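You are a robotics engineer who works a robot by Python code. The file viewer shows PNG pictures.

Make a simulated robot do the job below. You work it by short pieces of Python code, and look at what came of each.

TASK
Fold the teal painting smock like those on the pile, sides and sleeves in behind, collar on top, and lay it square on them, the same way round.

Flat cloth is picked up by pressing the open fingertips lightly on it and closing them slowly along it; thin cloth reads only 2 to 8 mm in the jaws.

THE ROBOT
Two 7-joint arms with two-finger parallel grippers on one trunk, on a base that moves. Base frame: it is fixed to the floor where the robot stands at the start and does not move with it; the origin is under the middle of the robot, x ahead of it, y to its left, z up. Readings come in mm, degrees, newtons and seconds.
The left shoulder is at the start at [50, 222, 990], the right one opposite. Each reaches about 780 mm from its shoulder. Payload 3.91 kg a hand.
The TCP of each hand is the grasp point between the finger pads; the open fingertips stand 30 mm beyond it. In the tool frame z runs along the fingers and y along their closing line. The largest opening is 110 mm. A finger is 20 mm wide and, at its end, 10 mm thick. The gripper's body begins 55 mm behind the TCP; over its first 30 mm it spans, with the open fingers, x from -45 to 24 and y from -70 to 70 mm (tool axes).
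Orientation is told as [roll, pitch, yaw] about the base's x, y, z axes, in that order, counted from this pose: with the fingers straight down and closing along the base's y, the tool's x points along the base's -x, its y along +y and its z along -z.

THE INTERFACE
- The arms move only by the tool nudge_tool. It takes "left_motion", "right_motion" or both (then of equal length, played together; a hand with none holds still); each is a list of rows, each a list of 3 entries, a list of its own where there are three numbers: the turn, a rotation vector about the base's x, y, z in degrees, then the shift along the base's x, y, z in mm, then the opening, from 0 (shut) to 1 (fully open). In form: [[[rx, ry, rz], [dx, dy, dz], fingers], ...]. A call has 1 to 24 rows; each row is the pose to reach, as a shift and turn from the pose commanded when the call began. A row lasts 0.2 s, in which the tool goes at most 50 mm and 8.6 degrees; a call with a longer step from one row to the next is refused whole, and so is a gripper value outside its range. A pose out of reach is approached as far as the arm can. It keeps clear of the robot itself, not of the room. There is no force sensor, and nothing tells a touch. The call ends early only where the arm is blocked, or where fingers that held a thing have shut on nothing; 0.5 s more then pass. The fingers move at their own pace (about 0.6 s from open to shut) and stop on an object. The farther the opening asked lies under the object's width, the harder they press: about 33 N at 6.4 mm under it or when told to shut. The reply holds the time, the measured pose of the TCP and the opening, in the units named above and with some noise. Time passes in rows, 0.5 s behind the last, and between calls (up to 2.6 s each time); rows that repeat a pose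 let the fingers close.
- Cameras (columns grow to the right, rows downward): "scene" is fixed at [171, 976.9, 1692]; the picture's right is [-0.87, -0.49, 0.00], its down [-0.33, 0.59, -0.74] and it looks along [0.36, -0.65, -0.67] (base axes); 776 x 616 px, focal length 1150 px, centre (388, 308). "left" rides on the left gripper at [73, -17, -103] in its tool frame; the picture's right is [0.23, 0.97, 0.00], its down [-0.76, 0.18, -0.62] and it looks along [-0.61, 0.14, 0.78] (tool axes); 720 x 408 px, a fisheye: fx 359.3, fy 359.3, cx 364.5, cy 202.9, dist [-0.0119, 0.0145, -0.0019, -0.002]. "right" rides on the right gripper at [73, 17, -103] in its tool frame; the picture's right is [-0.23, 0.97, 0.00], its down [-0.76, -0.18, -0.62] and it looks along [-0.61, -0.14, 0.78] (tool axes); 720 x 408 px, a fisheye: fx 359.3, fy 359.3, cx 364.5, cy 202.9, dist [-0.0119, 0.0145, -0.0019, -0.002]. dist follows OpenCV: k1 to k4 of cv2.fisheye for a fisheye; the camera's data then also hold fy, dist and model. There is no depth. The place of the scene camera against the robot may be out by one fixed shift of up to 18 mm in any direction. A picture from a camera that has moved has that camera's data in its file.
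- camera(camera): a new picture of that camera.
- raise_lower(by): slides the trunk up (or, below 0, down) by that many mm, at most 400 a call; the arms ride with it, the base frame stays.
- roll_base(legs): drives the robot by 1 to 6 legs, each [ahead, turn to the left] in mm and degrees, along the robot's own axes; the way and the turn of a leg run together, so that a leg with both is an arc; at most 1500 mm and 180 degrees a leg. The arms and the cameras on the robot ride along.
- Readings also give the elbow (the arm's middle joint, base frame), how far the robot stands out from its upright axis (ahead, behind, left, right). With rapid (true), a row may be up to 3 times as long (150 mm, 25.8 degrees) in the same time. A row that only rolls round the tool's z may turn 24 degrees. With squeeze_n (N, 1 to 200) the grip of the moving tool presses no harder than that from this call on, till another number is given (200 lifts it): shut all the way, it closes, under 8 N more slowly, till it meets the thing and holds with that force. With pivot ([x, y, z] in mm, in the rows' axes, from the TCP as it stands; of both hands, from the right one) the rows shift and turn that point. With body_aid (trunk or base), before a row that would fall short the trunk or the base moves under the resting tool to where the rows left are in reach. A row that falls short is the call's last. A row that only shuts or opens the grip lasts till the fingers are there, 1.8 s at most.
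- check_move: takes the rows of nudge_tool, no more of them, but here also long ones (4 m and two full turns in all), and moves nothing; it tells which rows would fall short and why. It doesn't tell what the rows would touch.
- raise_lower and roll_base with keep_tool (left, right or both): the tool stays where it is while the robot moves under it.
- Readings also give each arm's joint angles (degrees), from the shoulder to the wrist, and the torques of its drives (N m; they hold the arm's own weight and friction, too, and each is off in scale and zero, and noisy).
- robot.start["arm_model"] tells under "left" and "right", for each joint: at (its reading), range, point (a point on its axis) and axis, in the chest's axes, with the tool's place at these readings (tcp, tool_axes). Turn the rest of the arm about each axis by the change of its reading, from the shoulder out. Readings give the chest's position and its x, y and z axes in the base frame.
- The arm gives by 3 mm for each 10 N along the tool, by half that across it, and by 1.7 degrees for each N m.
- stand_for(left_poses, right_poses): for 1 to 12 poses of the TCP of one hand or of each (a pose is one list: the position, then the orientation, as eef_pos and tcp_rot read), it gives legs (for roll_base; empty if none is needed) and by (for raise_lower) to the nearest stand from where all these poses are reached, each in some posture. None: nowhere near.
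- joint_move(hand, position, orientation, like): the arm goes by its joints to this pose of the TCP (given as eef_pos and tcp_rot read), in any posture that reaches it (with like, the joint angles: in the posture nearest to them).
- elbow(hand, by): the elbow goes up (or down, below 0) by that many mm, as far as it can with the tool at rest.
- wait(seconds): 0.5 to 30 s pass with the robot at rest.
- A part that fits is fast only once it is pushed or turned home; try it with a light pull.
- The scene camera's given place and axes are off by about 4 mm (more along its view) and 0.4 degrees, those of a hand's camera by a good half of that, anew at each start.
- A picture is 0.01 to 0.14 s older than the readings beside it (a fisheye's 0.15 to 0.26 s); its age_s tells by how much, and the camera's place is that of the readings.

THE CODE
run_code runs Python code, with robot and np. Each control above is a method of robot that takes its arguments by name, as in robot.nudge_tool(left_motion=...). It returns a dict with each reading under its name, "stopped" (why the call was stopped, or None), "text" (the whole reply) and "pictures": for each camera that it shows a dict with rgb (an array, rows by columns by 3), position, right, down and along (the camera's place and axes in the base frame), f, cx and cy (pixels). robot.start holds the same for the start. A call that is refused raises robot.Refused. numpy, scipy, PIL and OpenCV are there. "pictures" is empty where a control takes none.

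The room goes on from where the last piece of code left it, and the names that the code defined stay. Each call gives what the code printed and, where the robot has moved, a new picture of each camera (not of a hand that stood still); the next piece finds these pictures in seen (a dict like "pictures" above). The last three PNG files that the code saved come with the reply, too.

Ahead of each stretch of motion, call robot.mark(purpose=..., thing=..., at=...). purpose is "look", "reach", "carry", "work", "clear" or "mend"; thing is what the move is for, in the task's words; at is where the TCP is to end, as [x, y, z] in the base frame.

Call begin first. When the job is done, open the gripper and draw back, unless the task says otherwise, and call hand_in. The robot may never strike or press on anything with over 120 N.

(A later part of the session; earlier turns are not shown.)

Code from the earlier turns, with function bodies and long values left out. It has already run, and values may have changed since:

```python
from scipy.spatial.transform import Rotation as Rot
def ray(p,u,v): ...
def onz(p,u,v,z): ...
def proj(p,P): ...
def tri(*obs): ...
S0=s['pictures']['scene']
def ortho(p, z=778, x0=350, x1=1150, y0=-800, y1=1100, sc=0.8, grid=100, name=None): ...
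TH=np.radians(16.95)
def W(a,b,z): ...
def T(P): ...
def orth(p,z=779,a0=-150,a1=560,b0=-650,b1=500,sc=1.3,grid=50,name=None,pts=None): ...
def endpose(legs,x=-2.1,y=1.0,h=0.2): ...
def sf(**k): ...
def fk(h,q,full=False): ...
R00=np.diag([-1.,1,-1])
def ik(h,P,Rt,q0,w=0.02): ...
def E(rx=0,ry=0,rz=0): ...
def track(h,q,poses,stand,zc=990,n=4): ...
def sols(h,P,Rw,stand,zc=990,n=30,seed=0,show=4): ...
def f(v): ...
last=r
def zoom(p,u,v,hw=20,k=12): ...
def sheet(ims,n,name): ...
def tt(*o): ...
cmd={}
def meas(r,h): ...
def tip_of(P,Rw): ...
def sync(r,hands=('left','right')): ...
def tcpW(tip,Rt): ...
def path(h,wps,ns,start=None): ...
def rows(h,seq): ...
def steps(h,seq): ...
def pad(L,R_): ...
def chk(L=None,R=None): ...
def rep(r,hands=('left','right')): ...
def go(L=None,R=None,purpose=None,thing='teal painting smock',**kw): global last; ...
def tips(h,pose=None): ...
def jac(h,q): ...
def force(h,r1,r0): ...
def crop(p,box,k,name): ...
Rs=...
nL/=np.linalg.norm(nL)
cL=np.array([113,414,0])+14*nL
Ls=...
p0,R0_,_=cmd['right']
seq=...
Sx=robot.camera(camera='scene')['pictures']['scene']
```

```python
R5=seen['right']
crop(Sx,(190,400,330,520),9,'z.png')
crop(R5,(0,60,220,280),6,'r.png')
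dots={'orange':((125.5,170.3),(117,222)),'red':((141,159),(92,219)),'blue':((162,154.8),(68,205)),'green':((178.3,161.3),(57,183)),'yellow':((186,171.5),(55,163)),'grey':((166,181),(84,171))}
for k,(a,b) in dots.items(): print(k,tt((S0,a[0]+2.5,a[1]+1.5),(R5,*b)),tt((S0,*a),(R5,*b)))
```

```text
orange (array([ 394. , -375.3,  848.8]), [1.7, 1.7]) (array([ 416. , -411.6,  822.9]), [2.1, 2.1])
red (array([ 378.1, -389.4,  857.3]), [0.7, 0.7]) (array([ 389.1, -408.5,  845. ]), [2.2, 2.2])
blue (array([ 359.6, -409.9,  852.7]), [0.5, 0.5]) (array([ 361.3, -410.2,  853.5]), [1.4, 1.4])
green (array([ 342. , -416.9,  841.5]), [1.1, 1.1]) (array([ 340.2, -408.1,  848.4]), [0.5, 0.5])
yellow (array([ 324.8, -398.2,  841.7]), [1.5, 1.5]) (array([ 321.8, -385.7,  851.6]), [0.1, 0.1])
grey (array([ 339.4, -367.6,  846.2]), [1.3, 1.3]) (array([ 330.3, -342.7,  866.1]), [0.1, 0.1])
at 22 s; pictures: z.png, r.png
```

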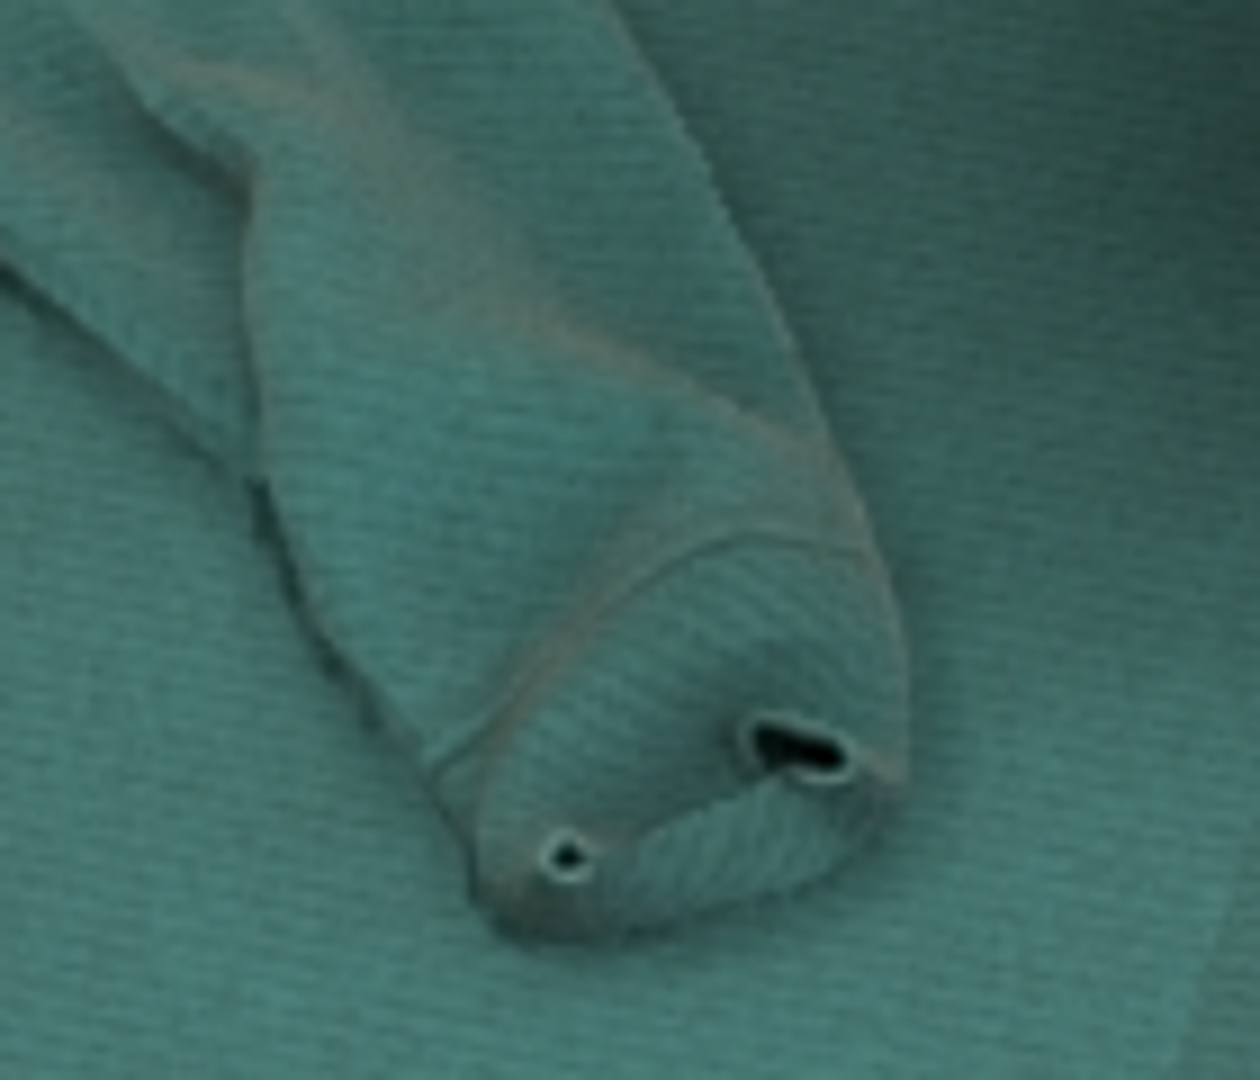

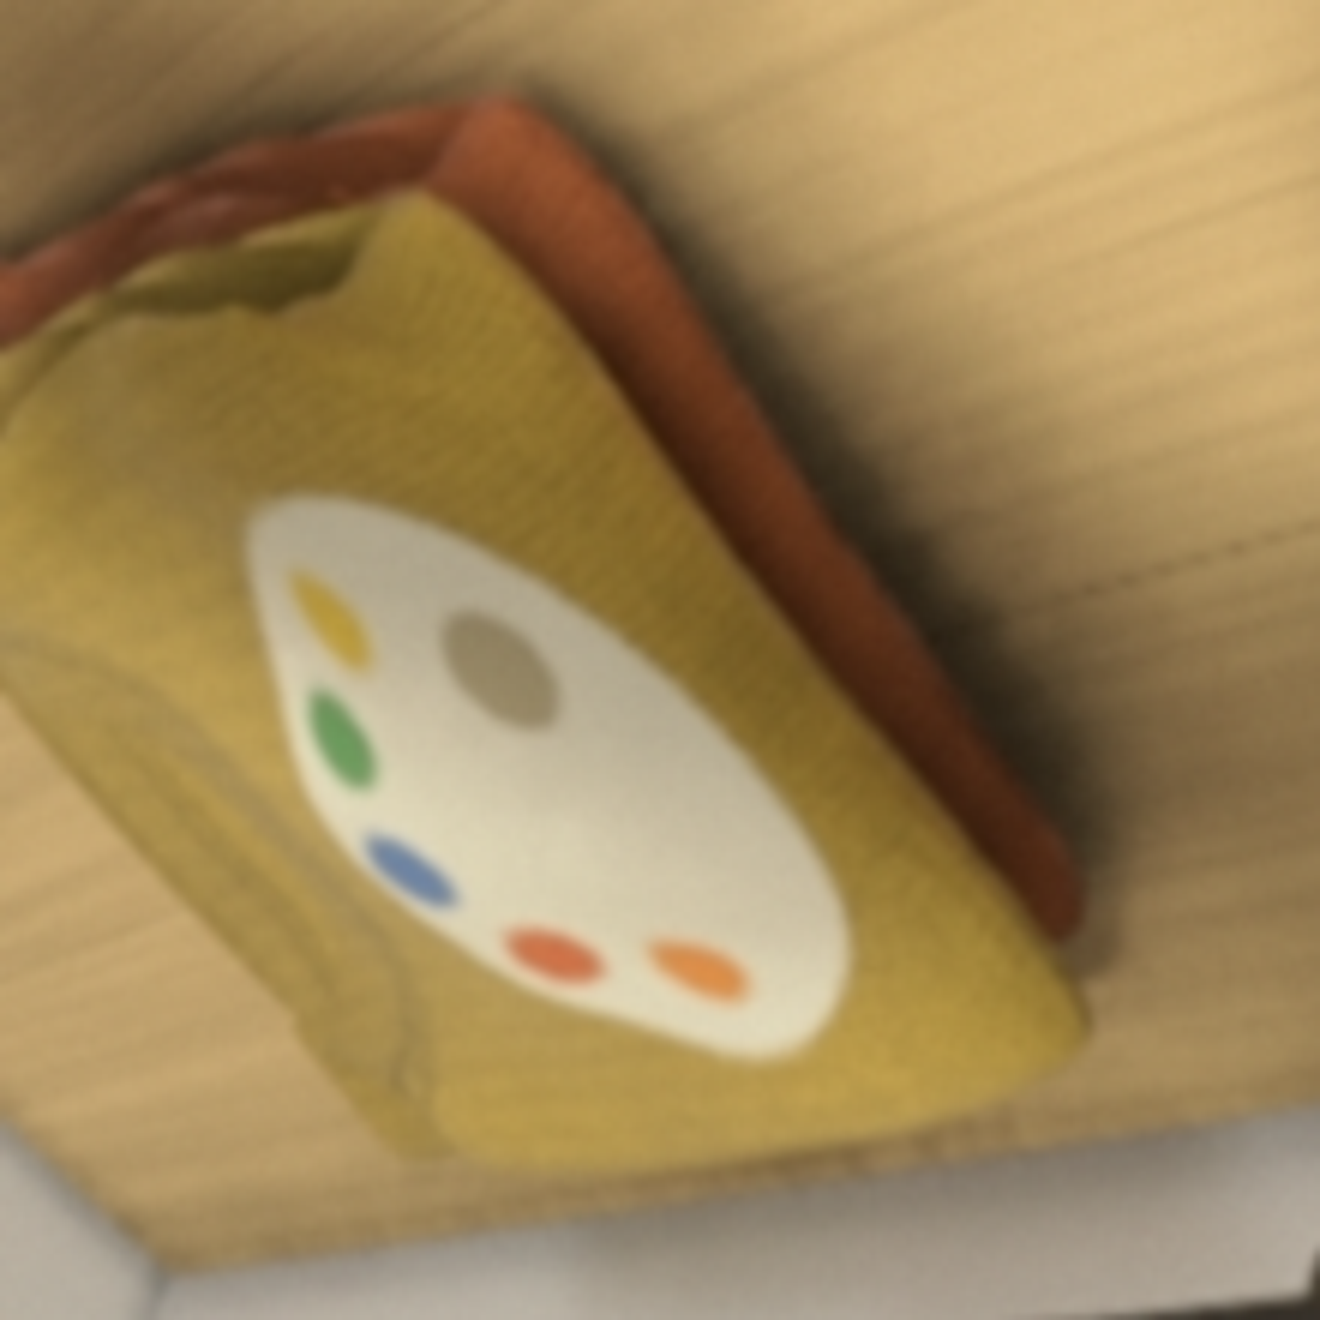

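```python
def stand_of(r):
    c=T(r['chest position']);ax=np.array(r['chest axes'][0]);return (c[0],c[1],np.degrees(np.arctan2(ax[1],ax[0])-TH)),c[2]
st,zc=stand_of(last);print(st,zc)
Lx=robot.camera(camera='left')['pictures']['left']
orth(Lx,z=782,name='o1.png',b0=100,b1=480,a0=40,a1=400,sc=3,grid=20)
def ikT(h,tip,Rt,q0,st,zc,w=0.02):
    Rb=E(rz=st[2]);P=np.array(tip,float)+Rt@[0,0,30]
    return ik(h,Rb.T@(P-[st[0],st[1],zc]),Rb.T@Rt@R00,np.array(q0,float),w)
def fkT(h,q,st,zc):
    Rb=E(rz=st[2]);p,Rr,pts=fk(h,q,True);o=np.array([st[0],st[1],zc])
    return Rb@(p+Rr@[0,0,30])+o,Rb@Rr@R00.T,[Rb@x+o for x in pts]
q0=np.array(last['left_joint angles'])
q1,e=ikT('left',(cL[0],cL[1],850),E(rz=41),[105,88,-100,115,93,-90,68],st,zc);print(q1.round(1),e)
for t in np.linspace(0,1,9):
    p,Rr,pts=fkT('left',q0+(q1-q0)*t,st,zc);print(p.round(),Rot.from_matrix(Rr).as_euler('xyz',degrees=True).round(),pts[3].round())
```

```text
(np.float64(-223.4076555552263), np.float64(1.7057078640078935), np.float64(0.5971346243090121)) 991.0
[ 110.3   84.8  -95.9  113.1   97.4 -102.5   69.4] 0.002230872626790582
[ 79. 414. 986.] [-0. -0.  1.] [-190.  488. 1129.]
[ 67. 439. 965.] [-3. -1. 11.] [-209.  499. 1103.]
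[ 61. 451. 940.] [-5.  0. 19.] [-218.  508. 1075.]
[ 62. 454. 914.] [-7.  2. 25.] [-218.  514. 1047.]
[ 69. 447. 890.] [-8.  3. 30.] [-209.  519. 1024.]
[ 81. 436. 871.] [-8.  4. 33.] [-194.  522. 1007.]
[ 95. 423. 858.] [-6.  4. 36.] [-174.  523.  998.]
[109. 411. 851.] [-3.  3. 38.] [-153.  522.  997.]
[122. 403. 850.] [-0. -0. 41.] [-134.  519. 1005.]
at 22 s; pictures: o1.png
```

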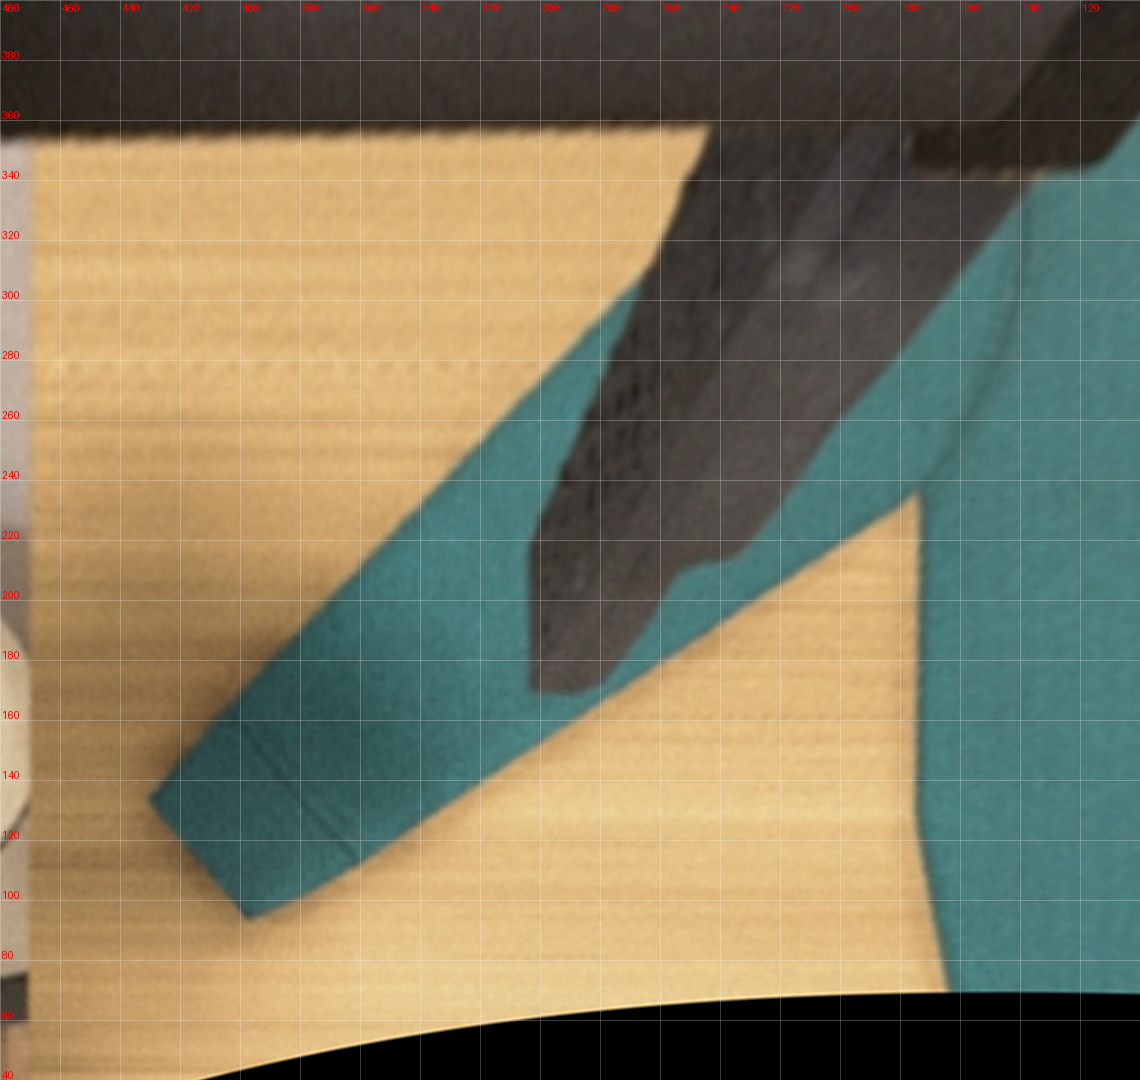

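```python
cL=np.array([114,413.5,0])+13*nL
P,Rw=tcpW((cL[0],cL[1],850),E(rz=41))
robot.mark(purpose='reach',thing='left cuff of the teal painting smock',at=[float(x) for x in tcpW((cL[0],cL[1],780),E(rz=41))[0]])
r=robot.joint_move(hand='left',position=[float(x) for x in P],orientation=[float(x) for x in Rot.from_matrix(Rw).as_euler('xyz',degrees=True)],like=[float(x) for x in q1]);last=r
cmd['left']=(np.array([cL[0],cL[1],850.]),E(rz=41),110.)
rep(r,['left']);r0=r
if not r['stopped'] and np.linalg.norm(meas(r,'left')[0]-P)<3:
    r=go(L=path('left',[((cL[0],cL[1],795),E(rz=41),36),((cL[0],cL[1],783),E(rz=41),36),((cL[0],cL[1],777),E(rz=41),36)],[3,1,2]))
    print(force('left',r,r0))
    Lx=robot.camera(camera='left')['pictures']['left'];crop(Lx,(180,0,520,260),4,'l.png')
```

```text
left tip [122.3 403.6 850.2] err [-0.3 -0.1  0.2] rot [ 0.1  0.  41.2] gap 110.0 
   q [110.7, 84.7, -96.3, 113.0, 97.4, -102.5, 69.6] tau [3.34, -5.12, 5.92, -0.13, 0.28, -0.09, 0.01] elb [-133.  519. 1006.]
t 25.6 stopped None chest [-223.    2.  991.]
left tip [123.3 403.3 781.7] err [ 0.7 -0.5  4.7] rot [-0.3 -0.2 40.8] gap 35.6 
   q [102.0, 86.5, -100.5, 115.0, 91.3, -90.8, 68.5] tau [0.95, -2.46, 3.62, 0.36, 0.21, 0.49, -0.07] elb [-141.  521.  995.]
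t 27.0 stopped None chest [-224.    1.  991.]
[ 3.1 -2.3  5.9]
at 27 s; pictures: scene, left, l.png
```

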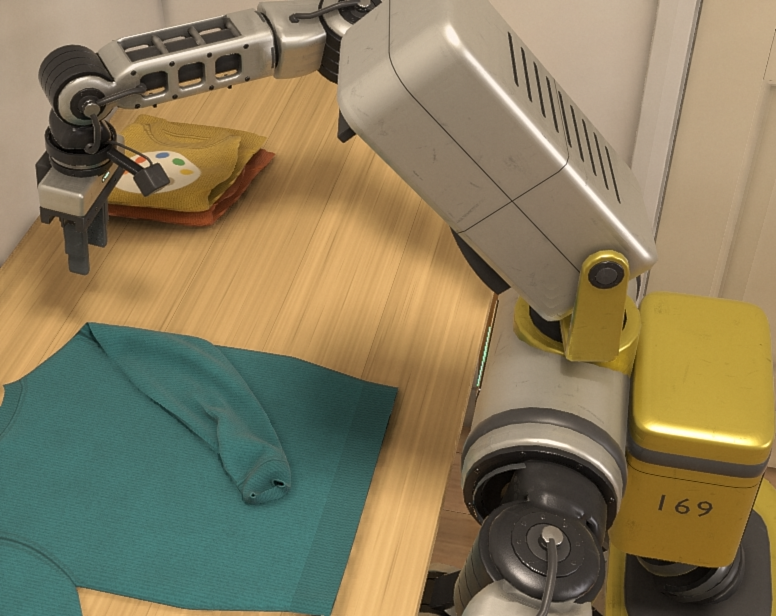

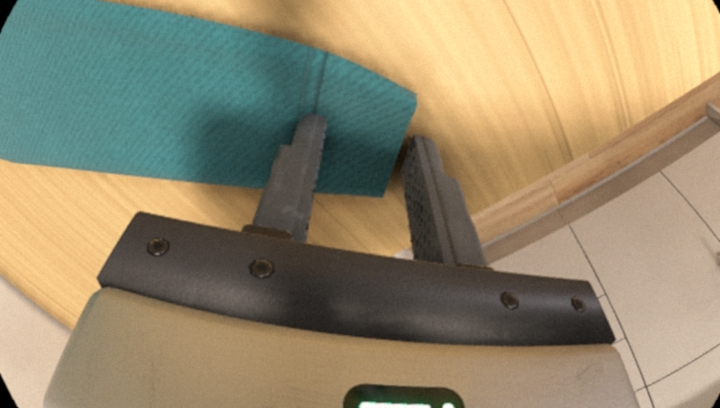

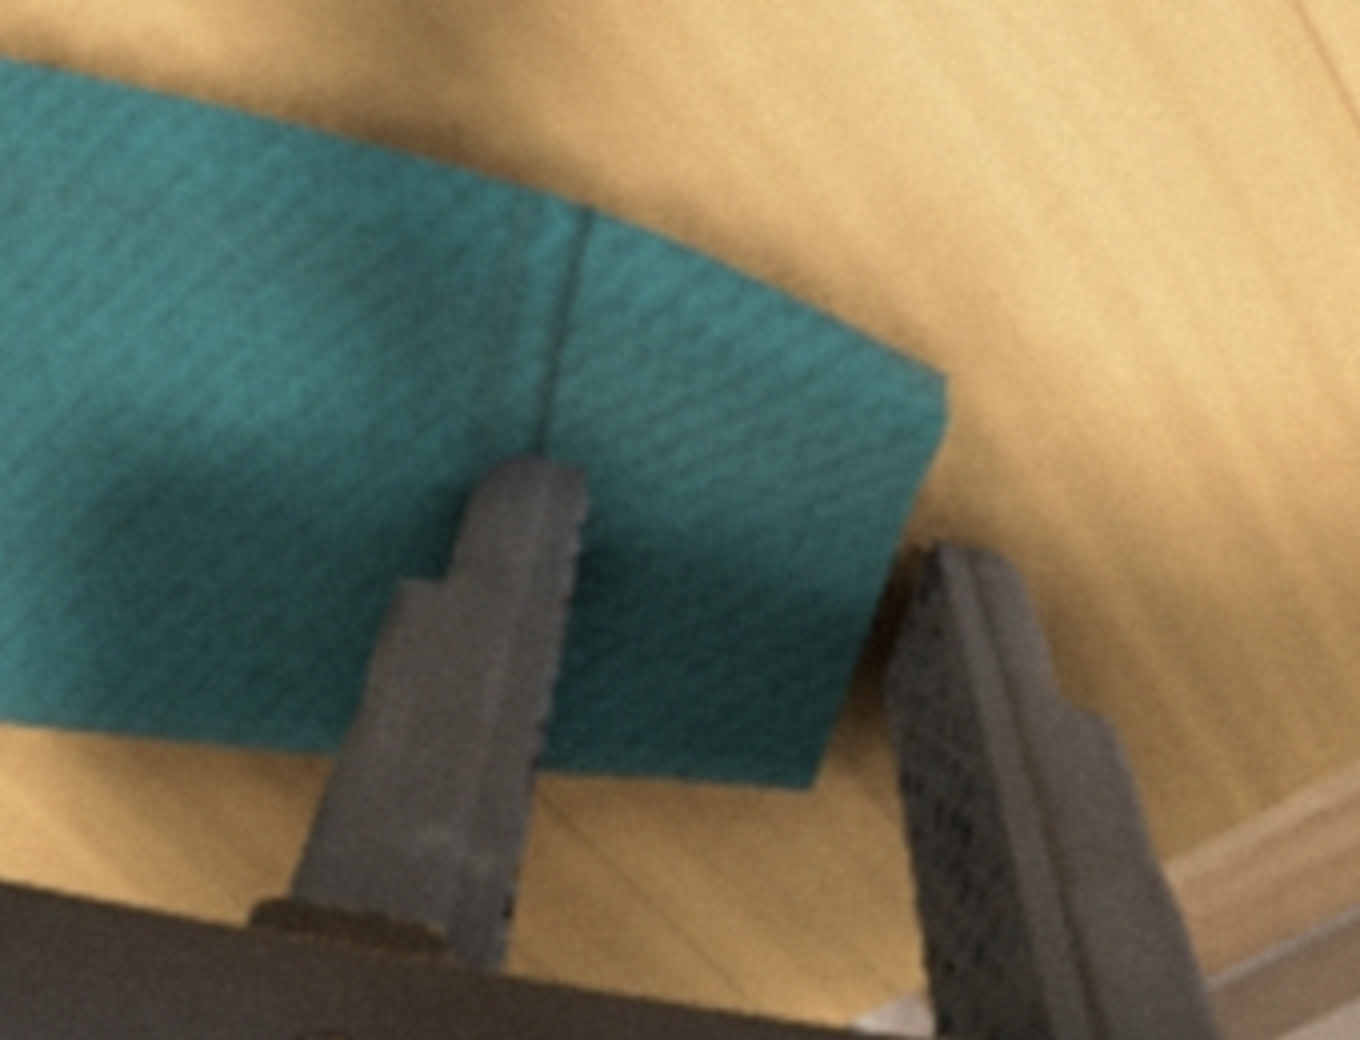

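```python
seq=[]
for g,sh in [(30,4),(24,7),(18,10),(13,13),(0,15),(0,16),(0,16),(0,16)]:
    seq.append((np.array([cL[0]+sh*nL[0],cL[1]+sh*nL[1],777.5]),E(rz=41),g))
r=go(L=seq,squeeze_n=14)
Lx=robot.camera(camera='left')['pictures']['left'];crop(Lx,(180,0,520,260),4,'l.png')
```

```text
left tip [134.3 390.9 781.8] err [ 1.1 -0.8  4.3] rot [-0.3 -0.2 40.9] gap 3.1 
   q [101.4, 83.5, -100.2, 114.3, 91.6, -90.2, 71.0] tau [1.97, -1.3, 4.09, -0.26, 0.01, 0.14, -0.09] elb [-126.  518.  998.]
t 28.8 stopped None chest [-224.    1.  991.]
at 29 s; pictures: scene, left, l.png
```

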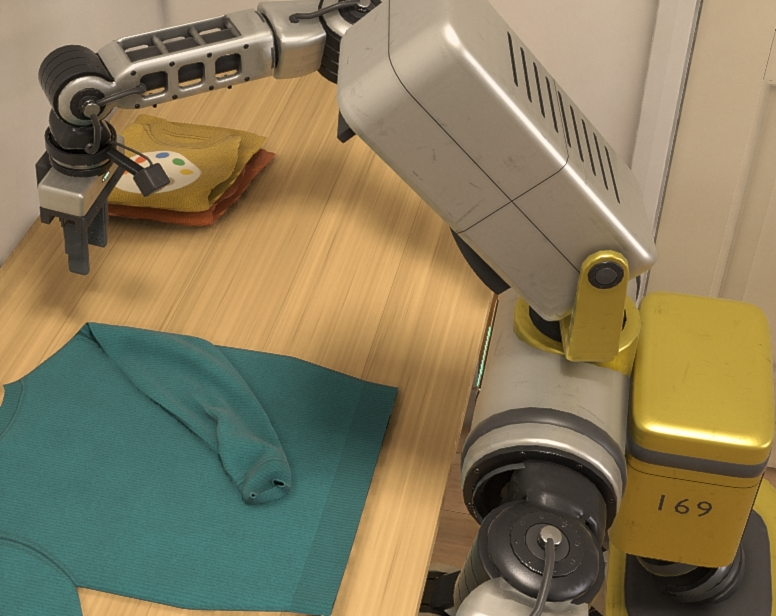

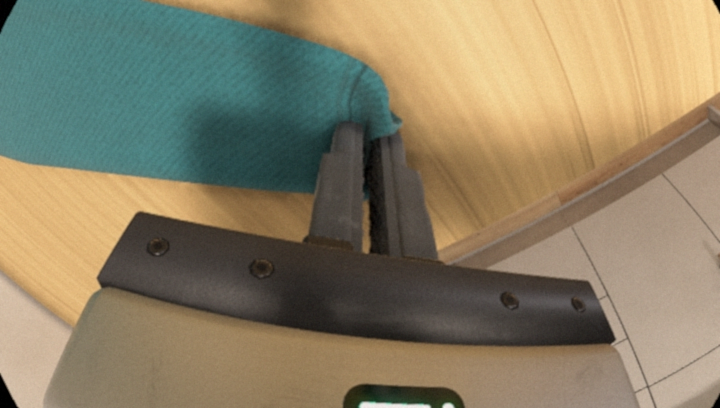

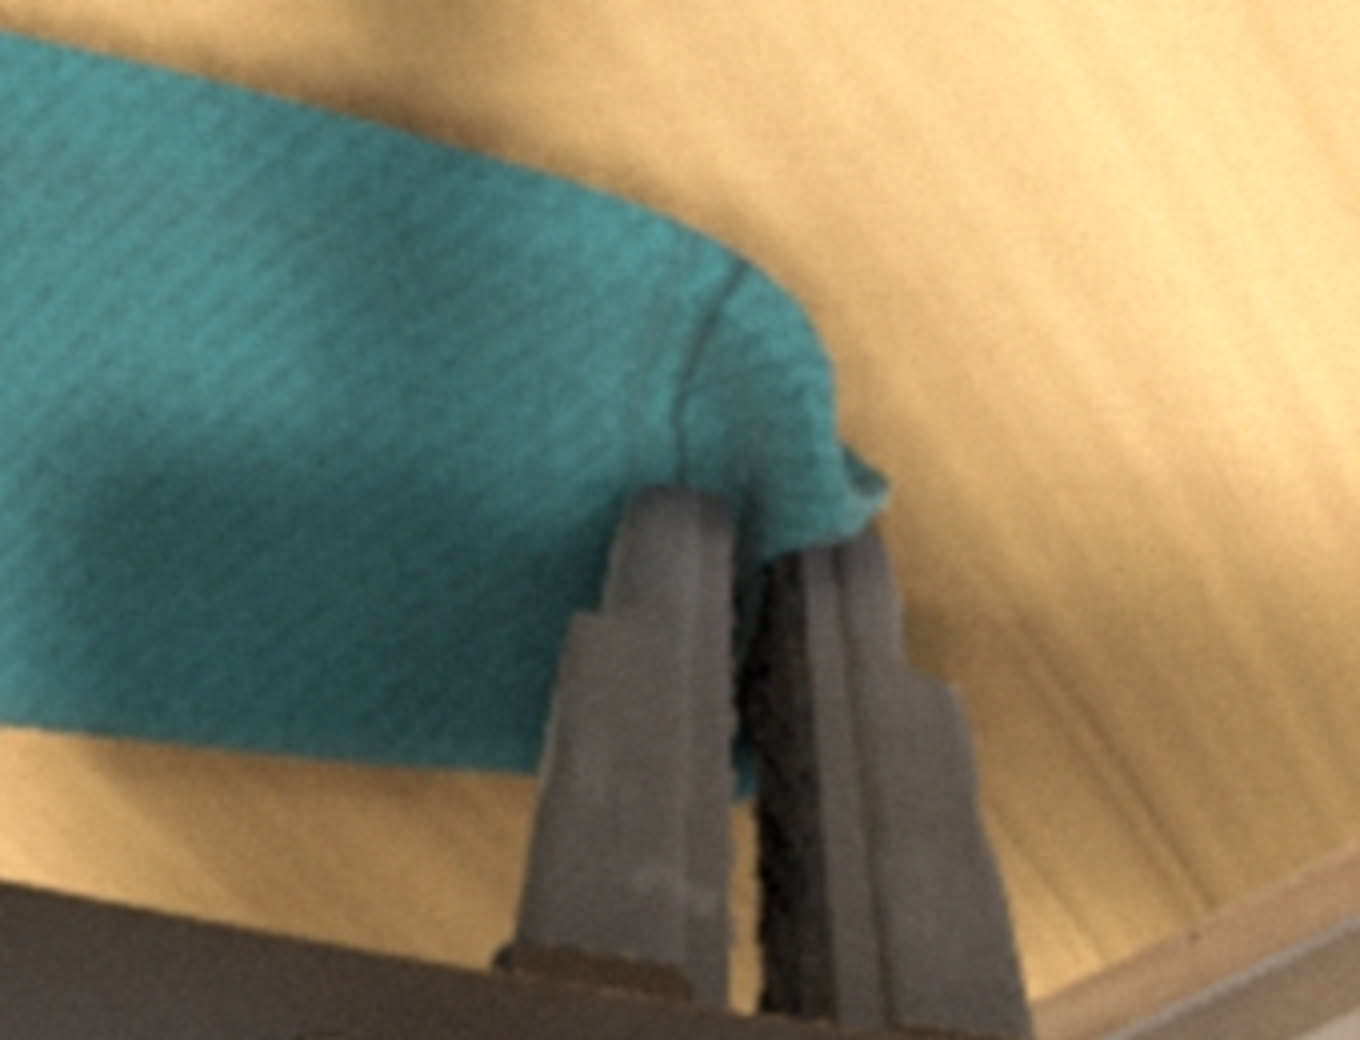

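```python
Ls=path('left',[((137,381,805),E(rz=38),0),((140,300,890),E(rz=18),0),((138,185,940),E(rz=-5),0),((132,70,888),E(rx=8,rz=-28),0),((127,0,845),E(rx=16,rz=-36),0),((125,-34,806),E(rx=24,rz=-40),0)],[2,4,4,4,3,3])
chk(L=Ls)
r=go(L=Ls,purpose='work',thing='left sleeve of the teal painting smock')
Sx=robot.camera(camera='scene')['pictures']['scene']
orth(Sx,name='o1.png',b0=-350,b1=300,a0=-50,a1=480,sc=2)
```

```text
L 20 [34.5  6.1]
every row is in reach
left tip [124.8 -34.1 805.7] err [-0.2 -0.1 -0.3] rot [ 24.    0.2 -40. ] gap 3.1 
   q [110.1, -6.9, -102.5, 99.7, 96.7, -93.9, 62.2] tau [6.38, 4.2, 5.8, -1.09, 0.05, -0.29, -0.08] elb [ 102.  173. 1086.]
t 33.8 stopped None chest [-223.    2.  990.]
at 34 s; pictures: scene, left, o1.png
```

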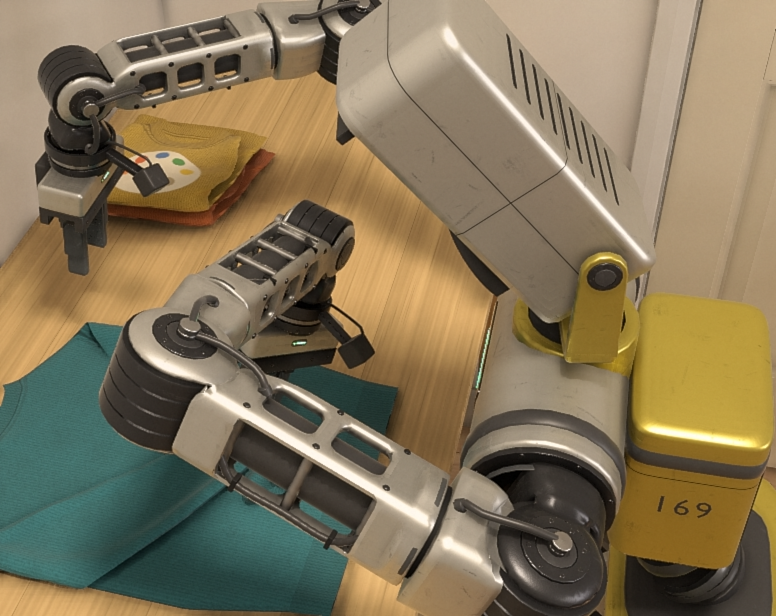

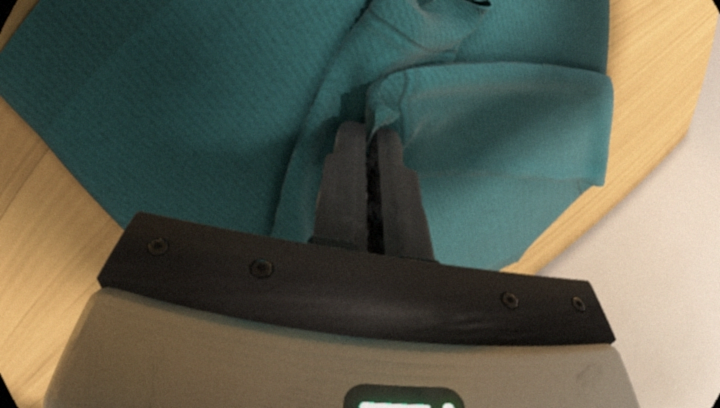

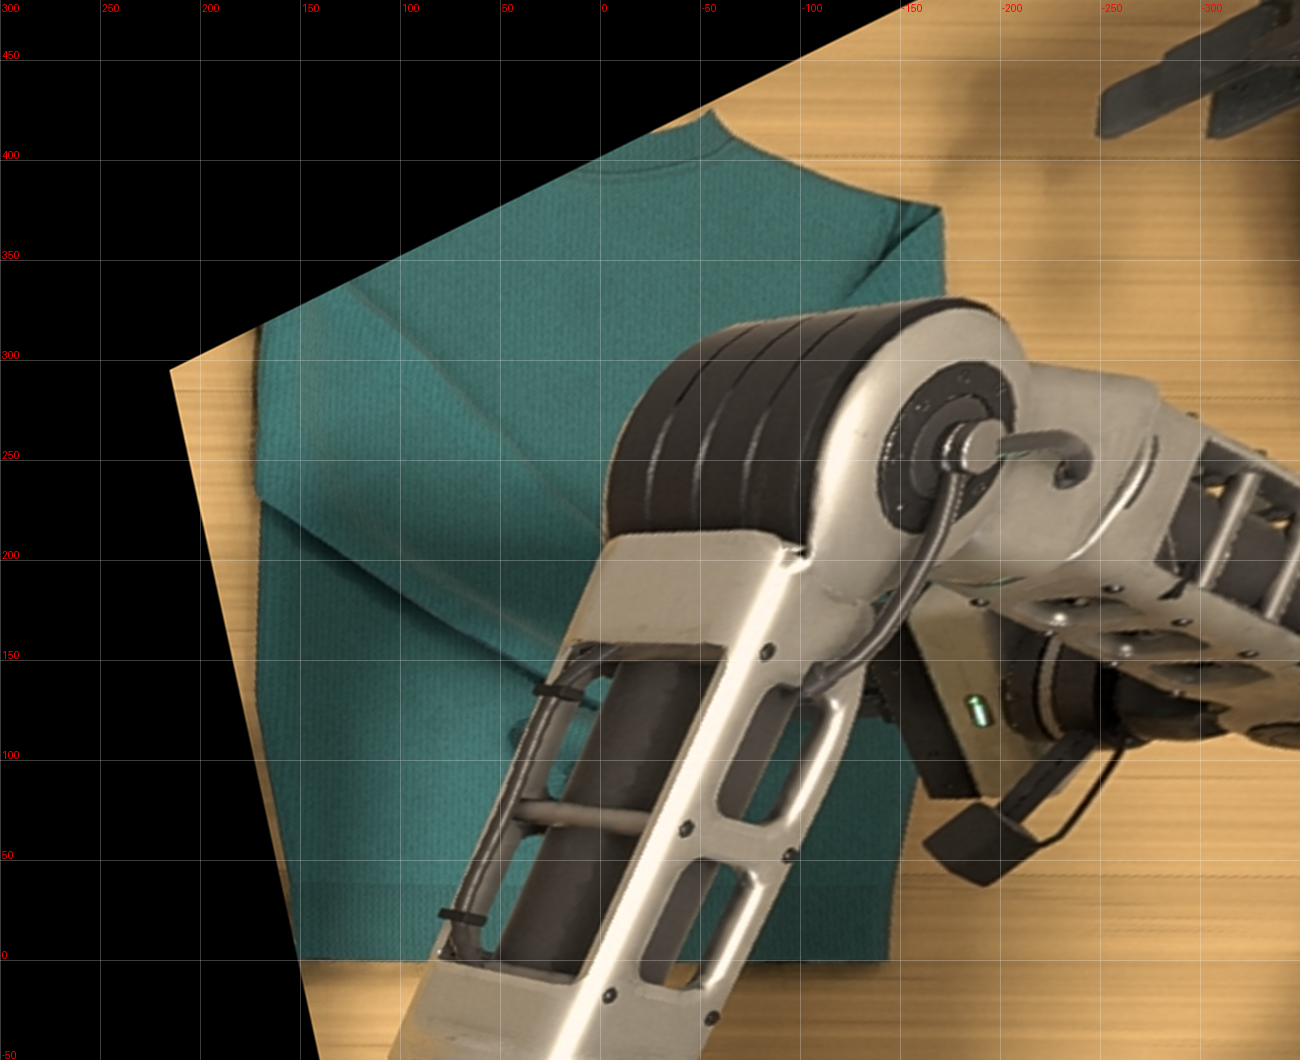

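```python
rc=robot.camera(camera='scene');Sx=rc['pictures']['scene']
print(rc['text'])
print({h:(cmd[h][0].round(1),Rot.from_matrix(cmd[h][1]).as_euler('xyz',degrees=True).round(1),cmd[h][2]) for h in cmd})
Rx=robot.camera(camera='right')['pictures']['right']
orth(Rx,z=783,name='o2.png',b0=-260,b1=200,a0=280,a1=480,sc=3,grid=20)
p0,R0_,_=cmd['left']
Ls=[(p0+[0,0,-3],R0_,20),(p0+[-2,-2,-3],R0_,36)]
Ls+=path('left',[((112,-48,835),E(rx=18,rz=-35),36),((55,-115,835),E(rx=4,rz=-10),36),((28,-130,808),E(),36)],[2,4,3],start=Ls[-1])
chk(L=Ls)
```

```text
taken
{'left': (array([125., -34., 806.]), array([ 24.,   0., -40.]), np.float64(0.0)), 'right': (array([ 345., -160.,  890.]), array([ 0., -8.,  0.]), np.float64(38.0))}
L 11 [24.   7.1]
every row is in reach
at 34 s; pictures: scene, o2.png
```

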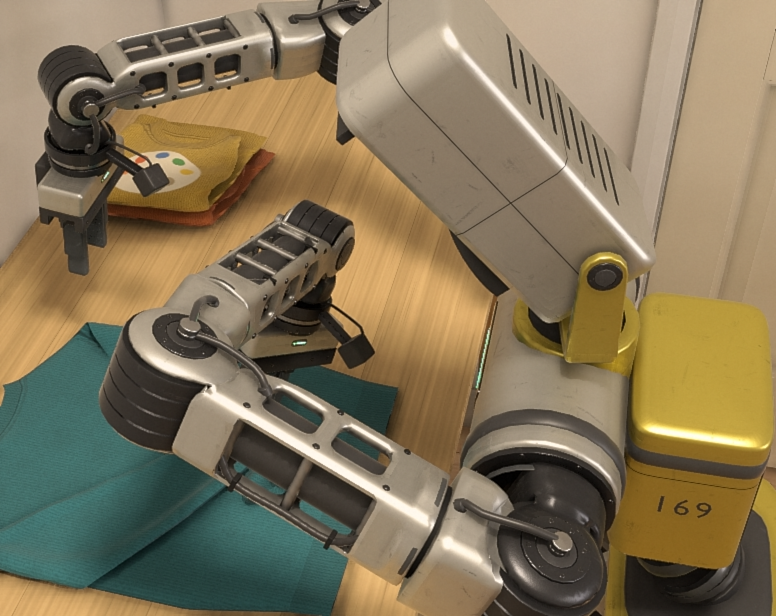

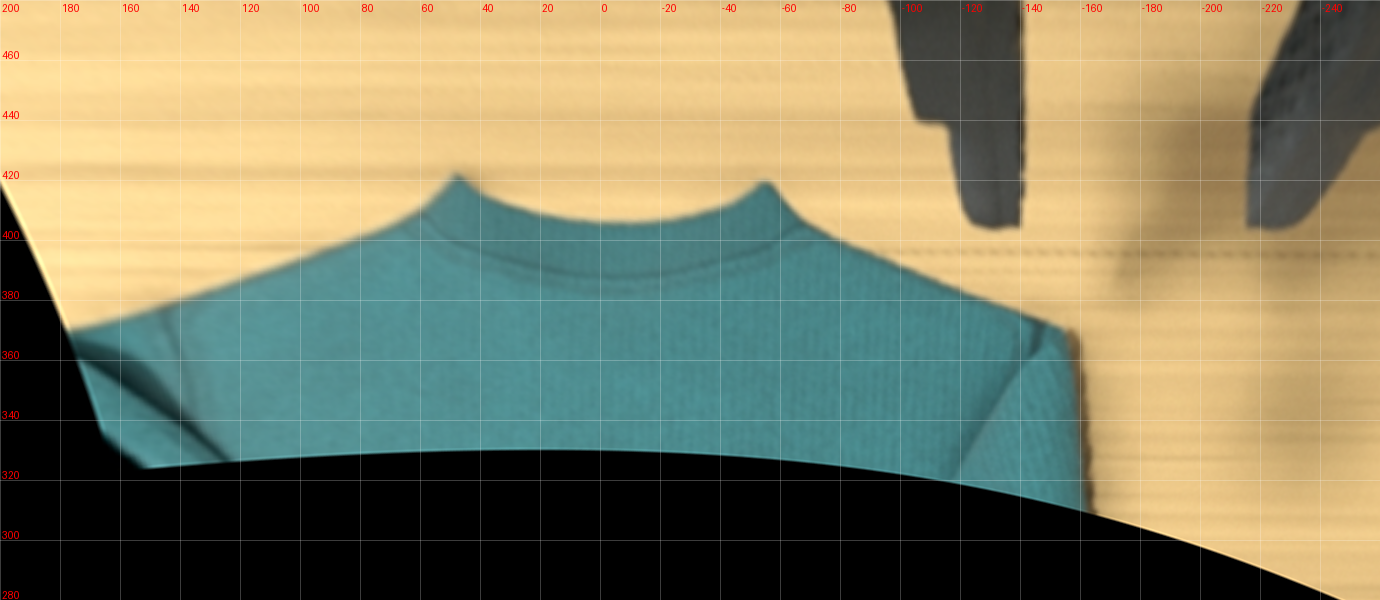

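```python
Rs=[cmd['right']]*3+path('right',[((347,-149,850),E(ry=-3),40),((347,-147,812),E(),40)],[4,4])
robot.mark(purpose='clear',thing='left sleeve of the teal painting smock',at=[float(x) for x in tcpW(*Ls[3][:2])[0]])
r=go(L=Ls,R=Rs,purpose='reach',thing='right side of the teal painting smock')
Lx=robot.camera(camera='left')['pictures']['left'];Rx=robot.camera(camera='right')['pictures']['right']
orth(Lx,z=783,name='o1.png',b0=-220,b1=60,a0=-40,a1=200,sc=4,grid=20,pts=tips('left'))
orth(Rx,z=788,name='o2.png',b0=-240,b1=0,a0=280,a1=440,sc=4,grid=20,pts=tips('right'))
```

```text
left tip [  28.3 -129.9  808.3] err [0.3 0.1 0.3] rot [ 0.   0.2 -0. ] gap 35.9 
   q [107.1, -11.9, -94.4, 98.9, 105.8, -79.7, 108.2] tau [5.32, 4.37, 5.84, -1.26, 0.29, 0.06, -0.03] elb [ 100.  146. 1074.]
right tip [ 346.6 -146.   812.1] err [-0.4  1.   0.1] rot [ 0.1  0.2 -0.1] gap 41.1 
   q [103.8, 21.0, -108.6, 60.8, -72.0, 84.9, -142.5] tau [11.44, -0.68, 4.13, -2.15, -0.04, -0.1, 0.06] elb [ 108. -306. 1052.]
t 36.4 stopped None chest [-223.    2.  991.]
at 36 s; pictures: scene, right, left, o1.png, o2.png
```

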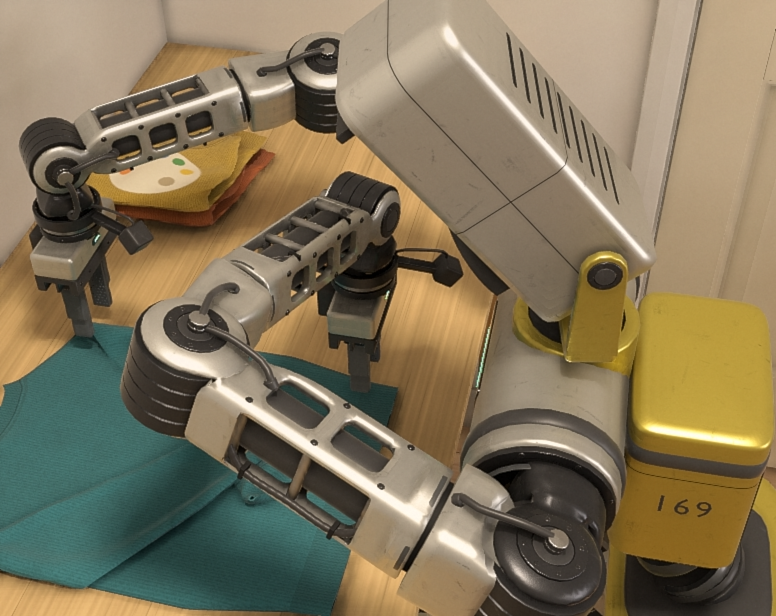

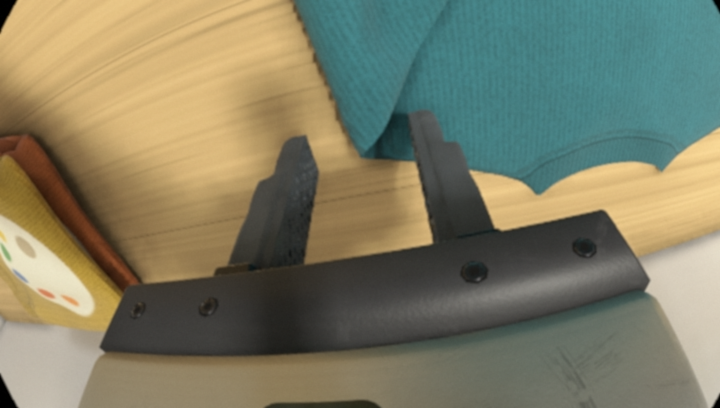

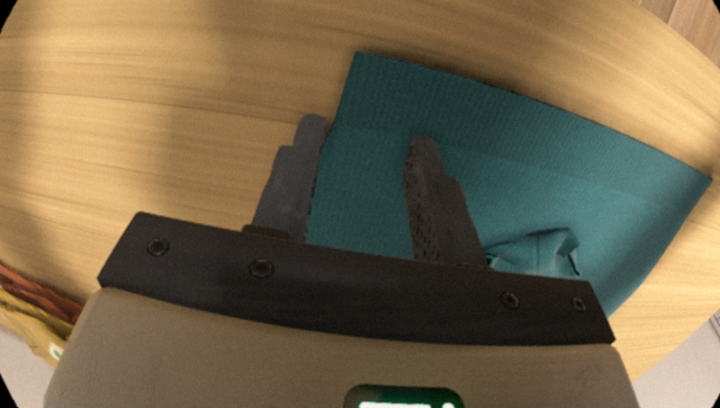

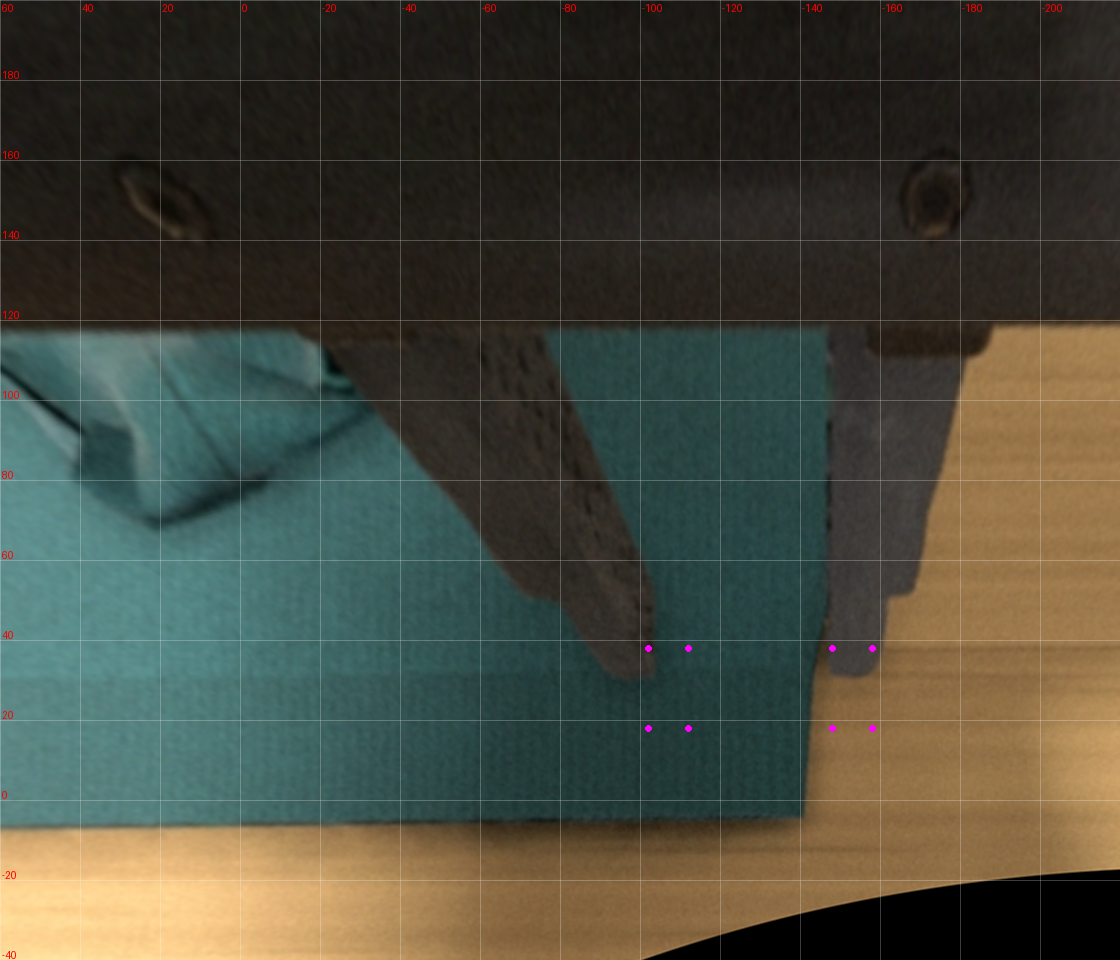

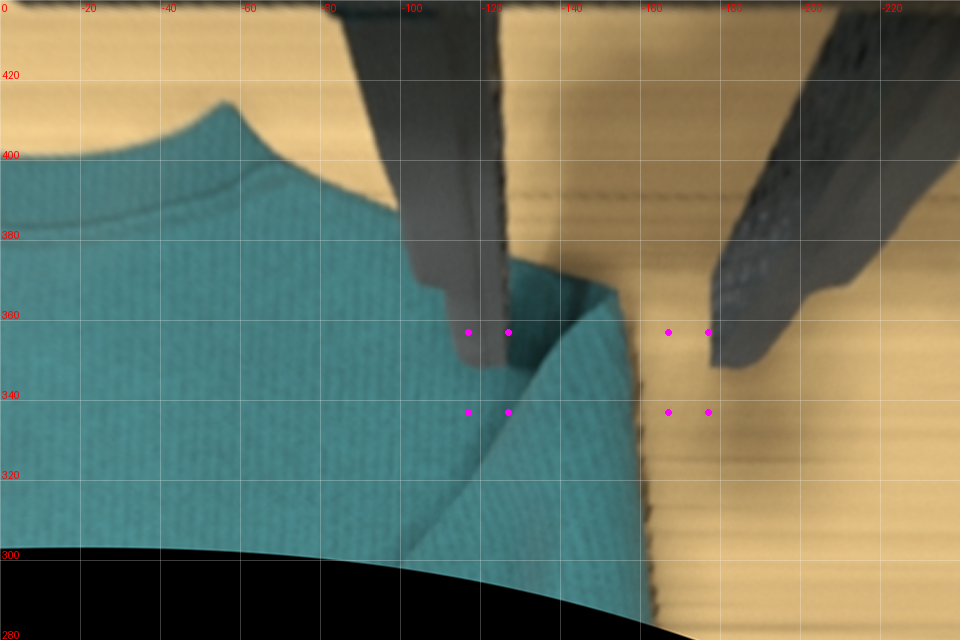

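```python
def pinch(c,n,Rt,g0,zp,nz=3):
    """descend at c=(a,b); close while the tip on the side n stays"""
    c=np.array(c,float);n=np.array(n,float)
    seq=[(np.array([*c,z]),Rt,g0) for z in (zp+17,zp+7,zp+1,zp)]
    gs=[g for g in np.arange(g0-6,12.9,-6)]
    for g in gs: seq.append((np.array([*(c+n*(g0-g+2)/2),zp]),Rt,g))
    seq+= [(np.array([*(c+n*(g0-5)/2),zp]),Rt,0)]*4
    return seq
Ls=pinch((25,-134),(0,1),E(),31,777.5);Rs=pinch((342,-150),(0,1),E(),33,778)
r=go(L=Ls,R=Rs,purpose='reach',thing='right side of the teal painting smock',squeeze_n=14)
Lx=robot.camera(camera='left')['pictures']['left'];Rx=robot.camera(camera='right')['pictures']['right']
crop(Lx,(180,0,520,260),4,'l.png');crop(Rx,(180,0,520,260),4,'r.png')
```

```text
left tip [  24.8 -121.5  781.9] err [-0.2 -0.5  4.4] rot [-0.2 -0.2  0.1] gap 2.6 
   q [106.1, -11.4, -98.1, 102.0, 103.3, -75.9, 110.1] tau [4.24, 3.3, 3.33, -0.34, 0.22, -0.08, 0.01] elb [ 102.  150. 1067.]
right tip [ 342.1 -135.2  782.9] err [0.1 0.8 4.9] rot [ 0.2 -0.2 -0.4] gap 4.4 
   q [101.1, 20.7, -109.0, 63.0, -73.6, 81.5, -139.8] tau [7.46, -1.05, 2.3, -1.51, 0.17, 0.34, -0.04] elb [ 111. -305. 1038.]
t 38.7 stopped None chest [-224.    2.  990.]
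at 39 s; pictures: scene, right, left, l.png, r.png
```

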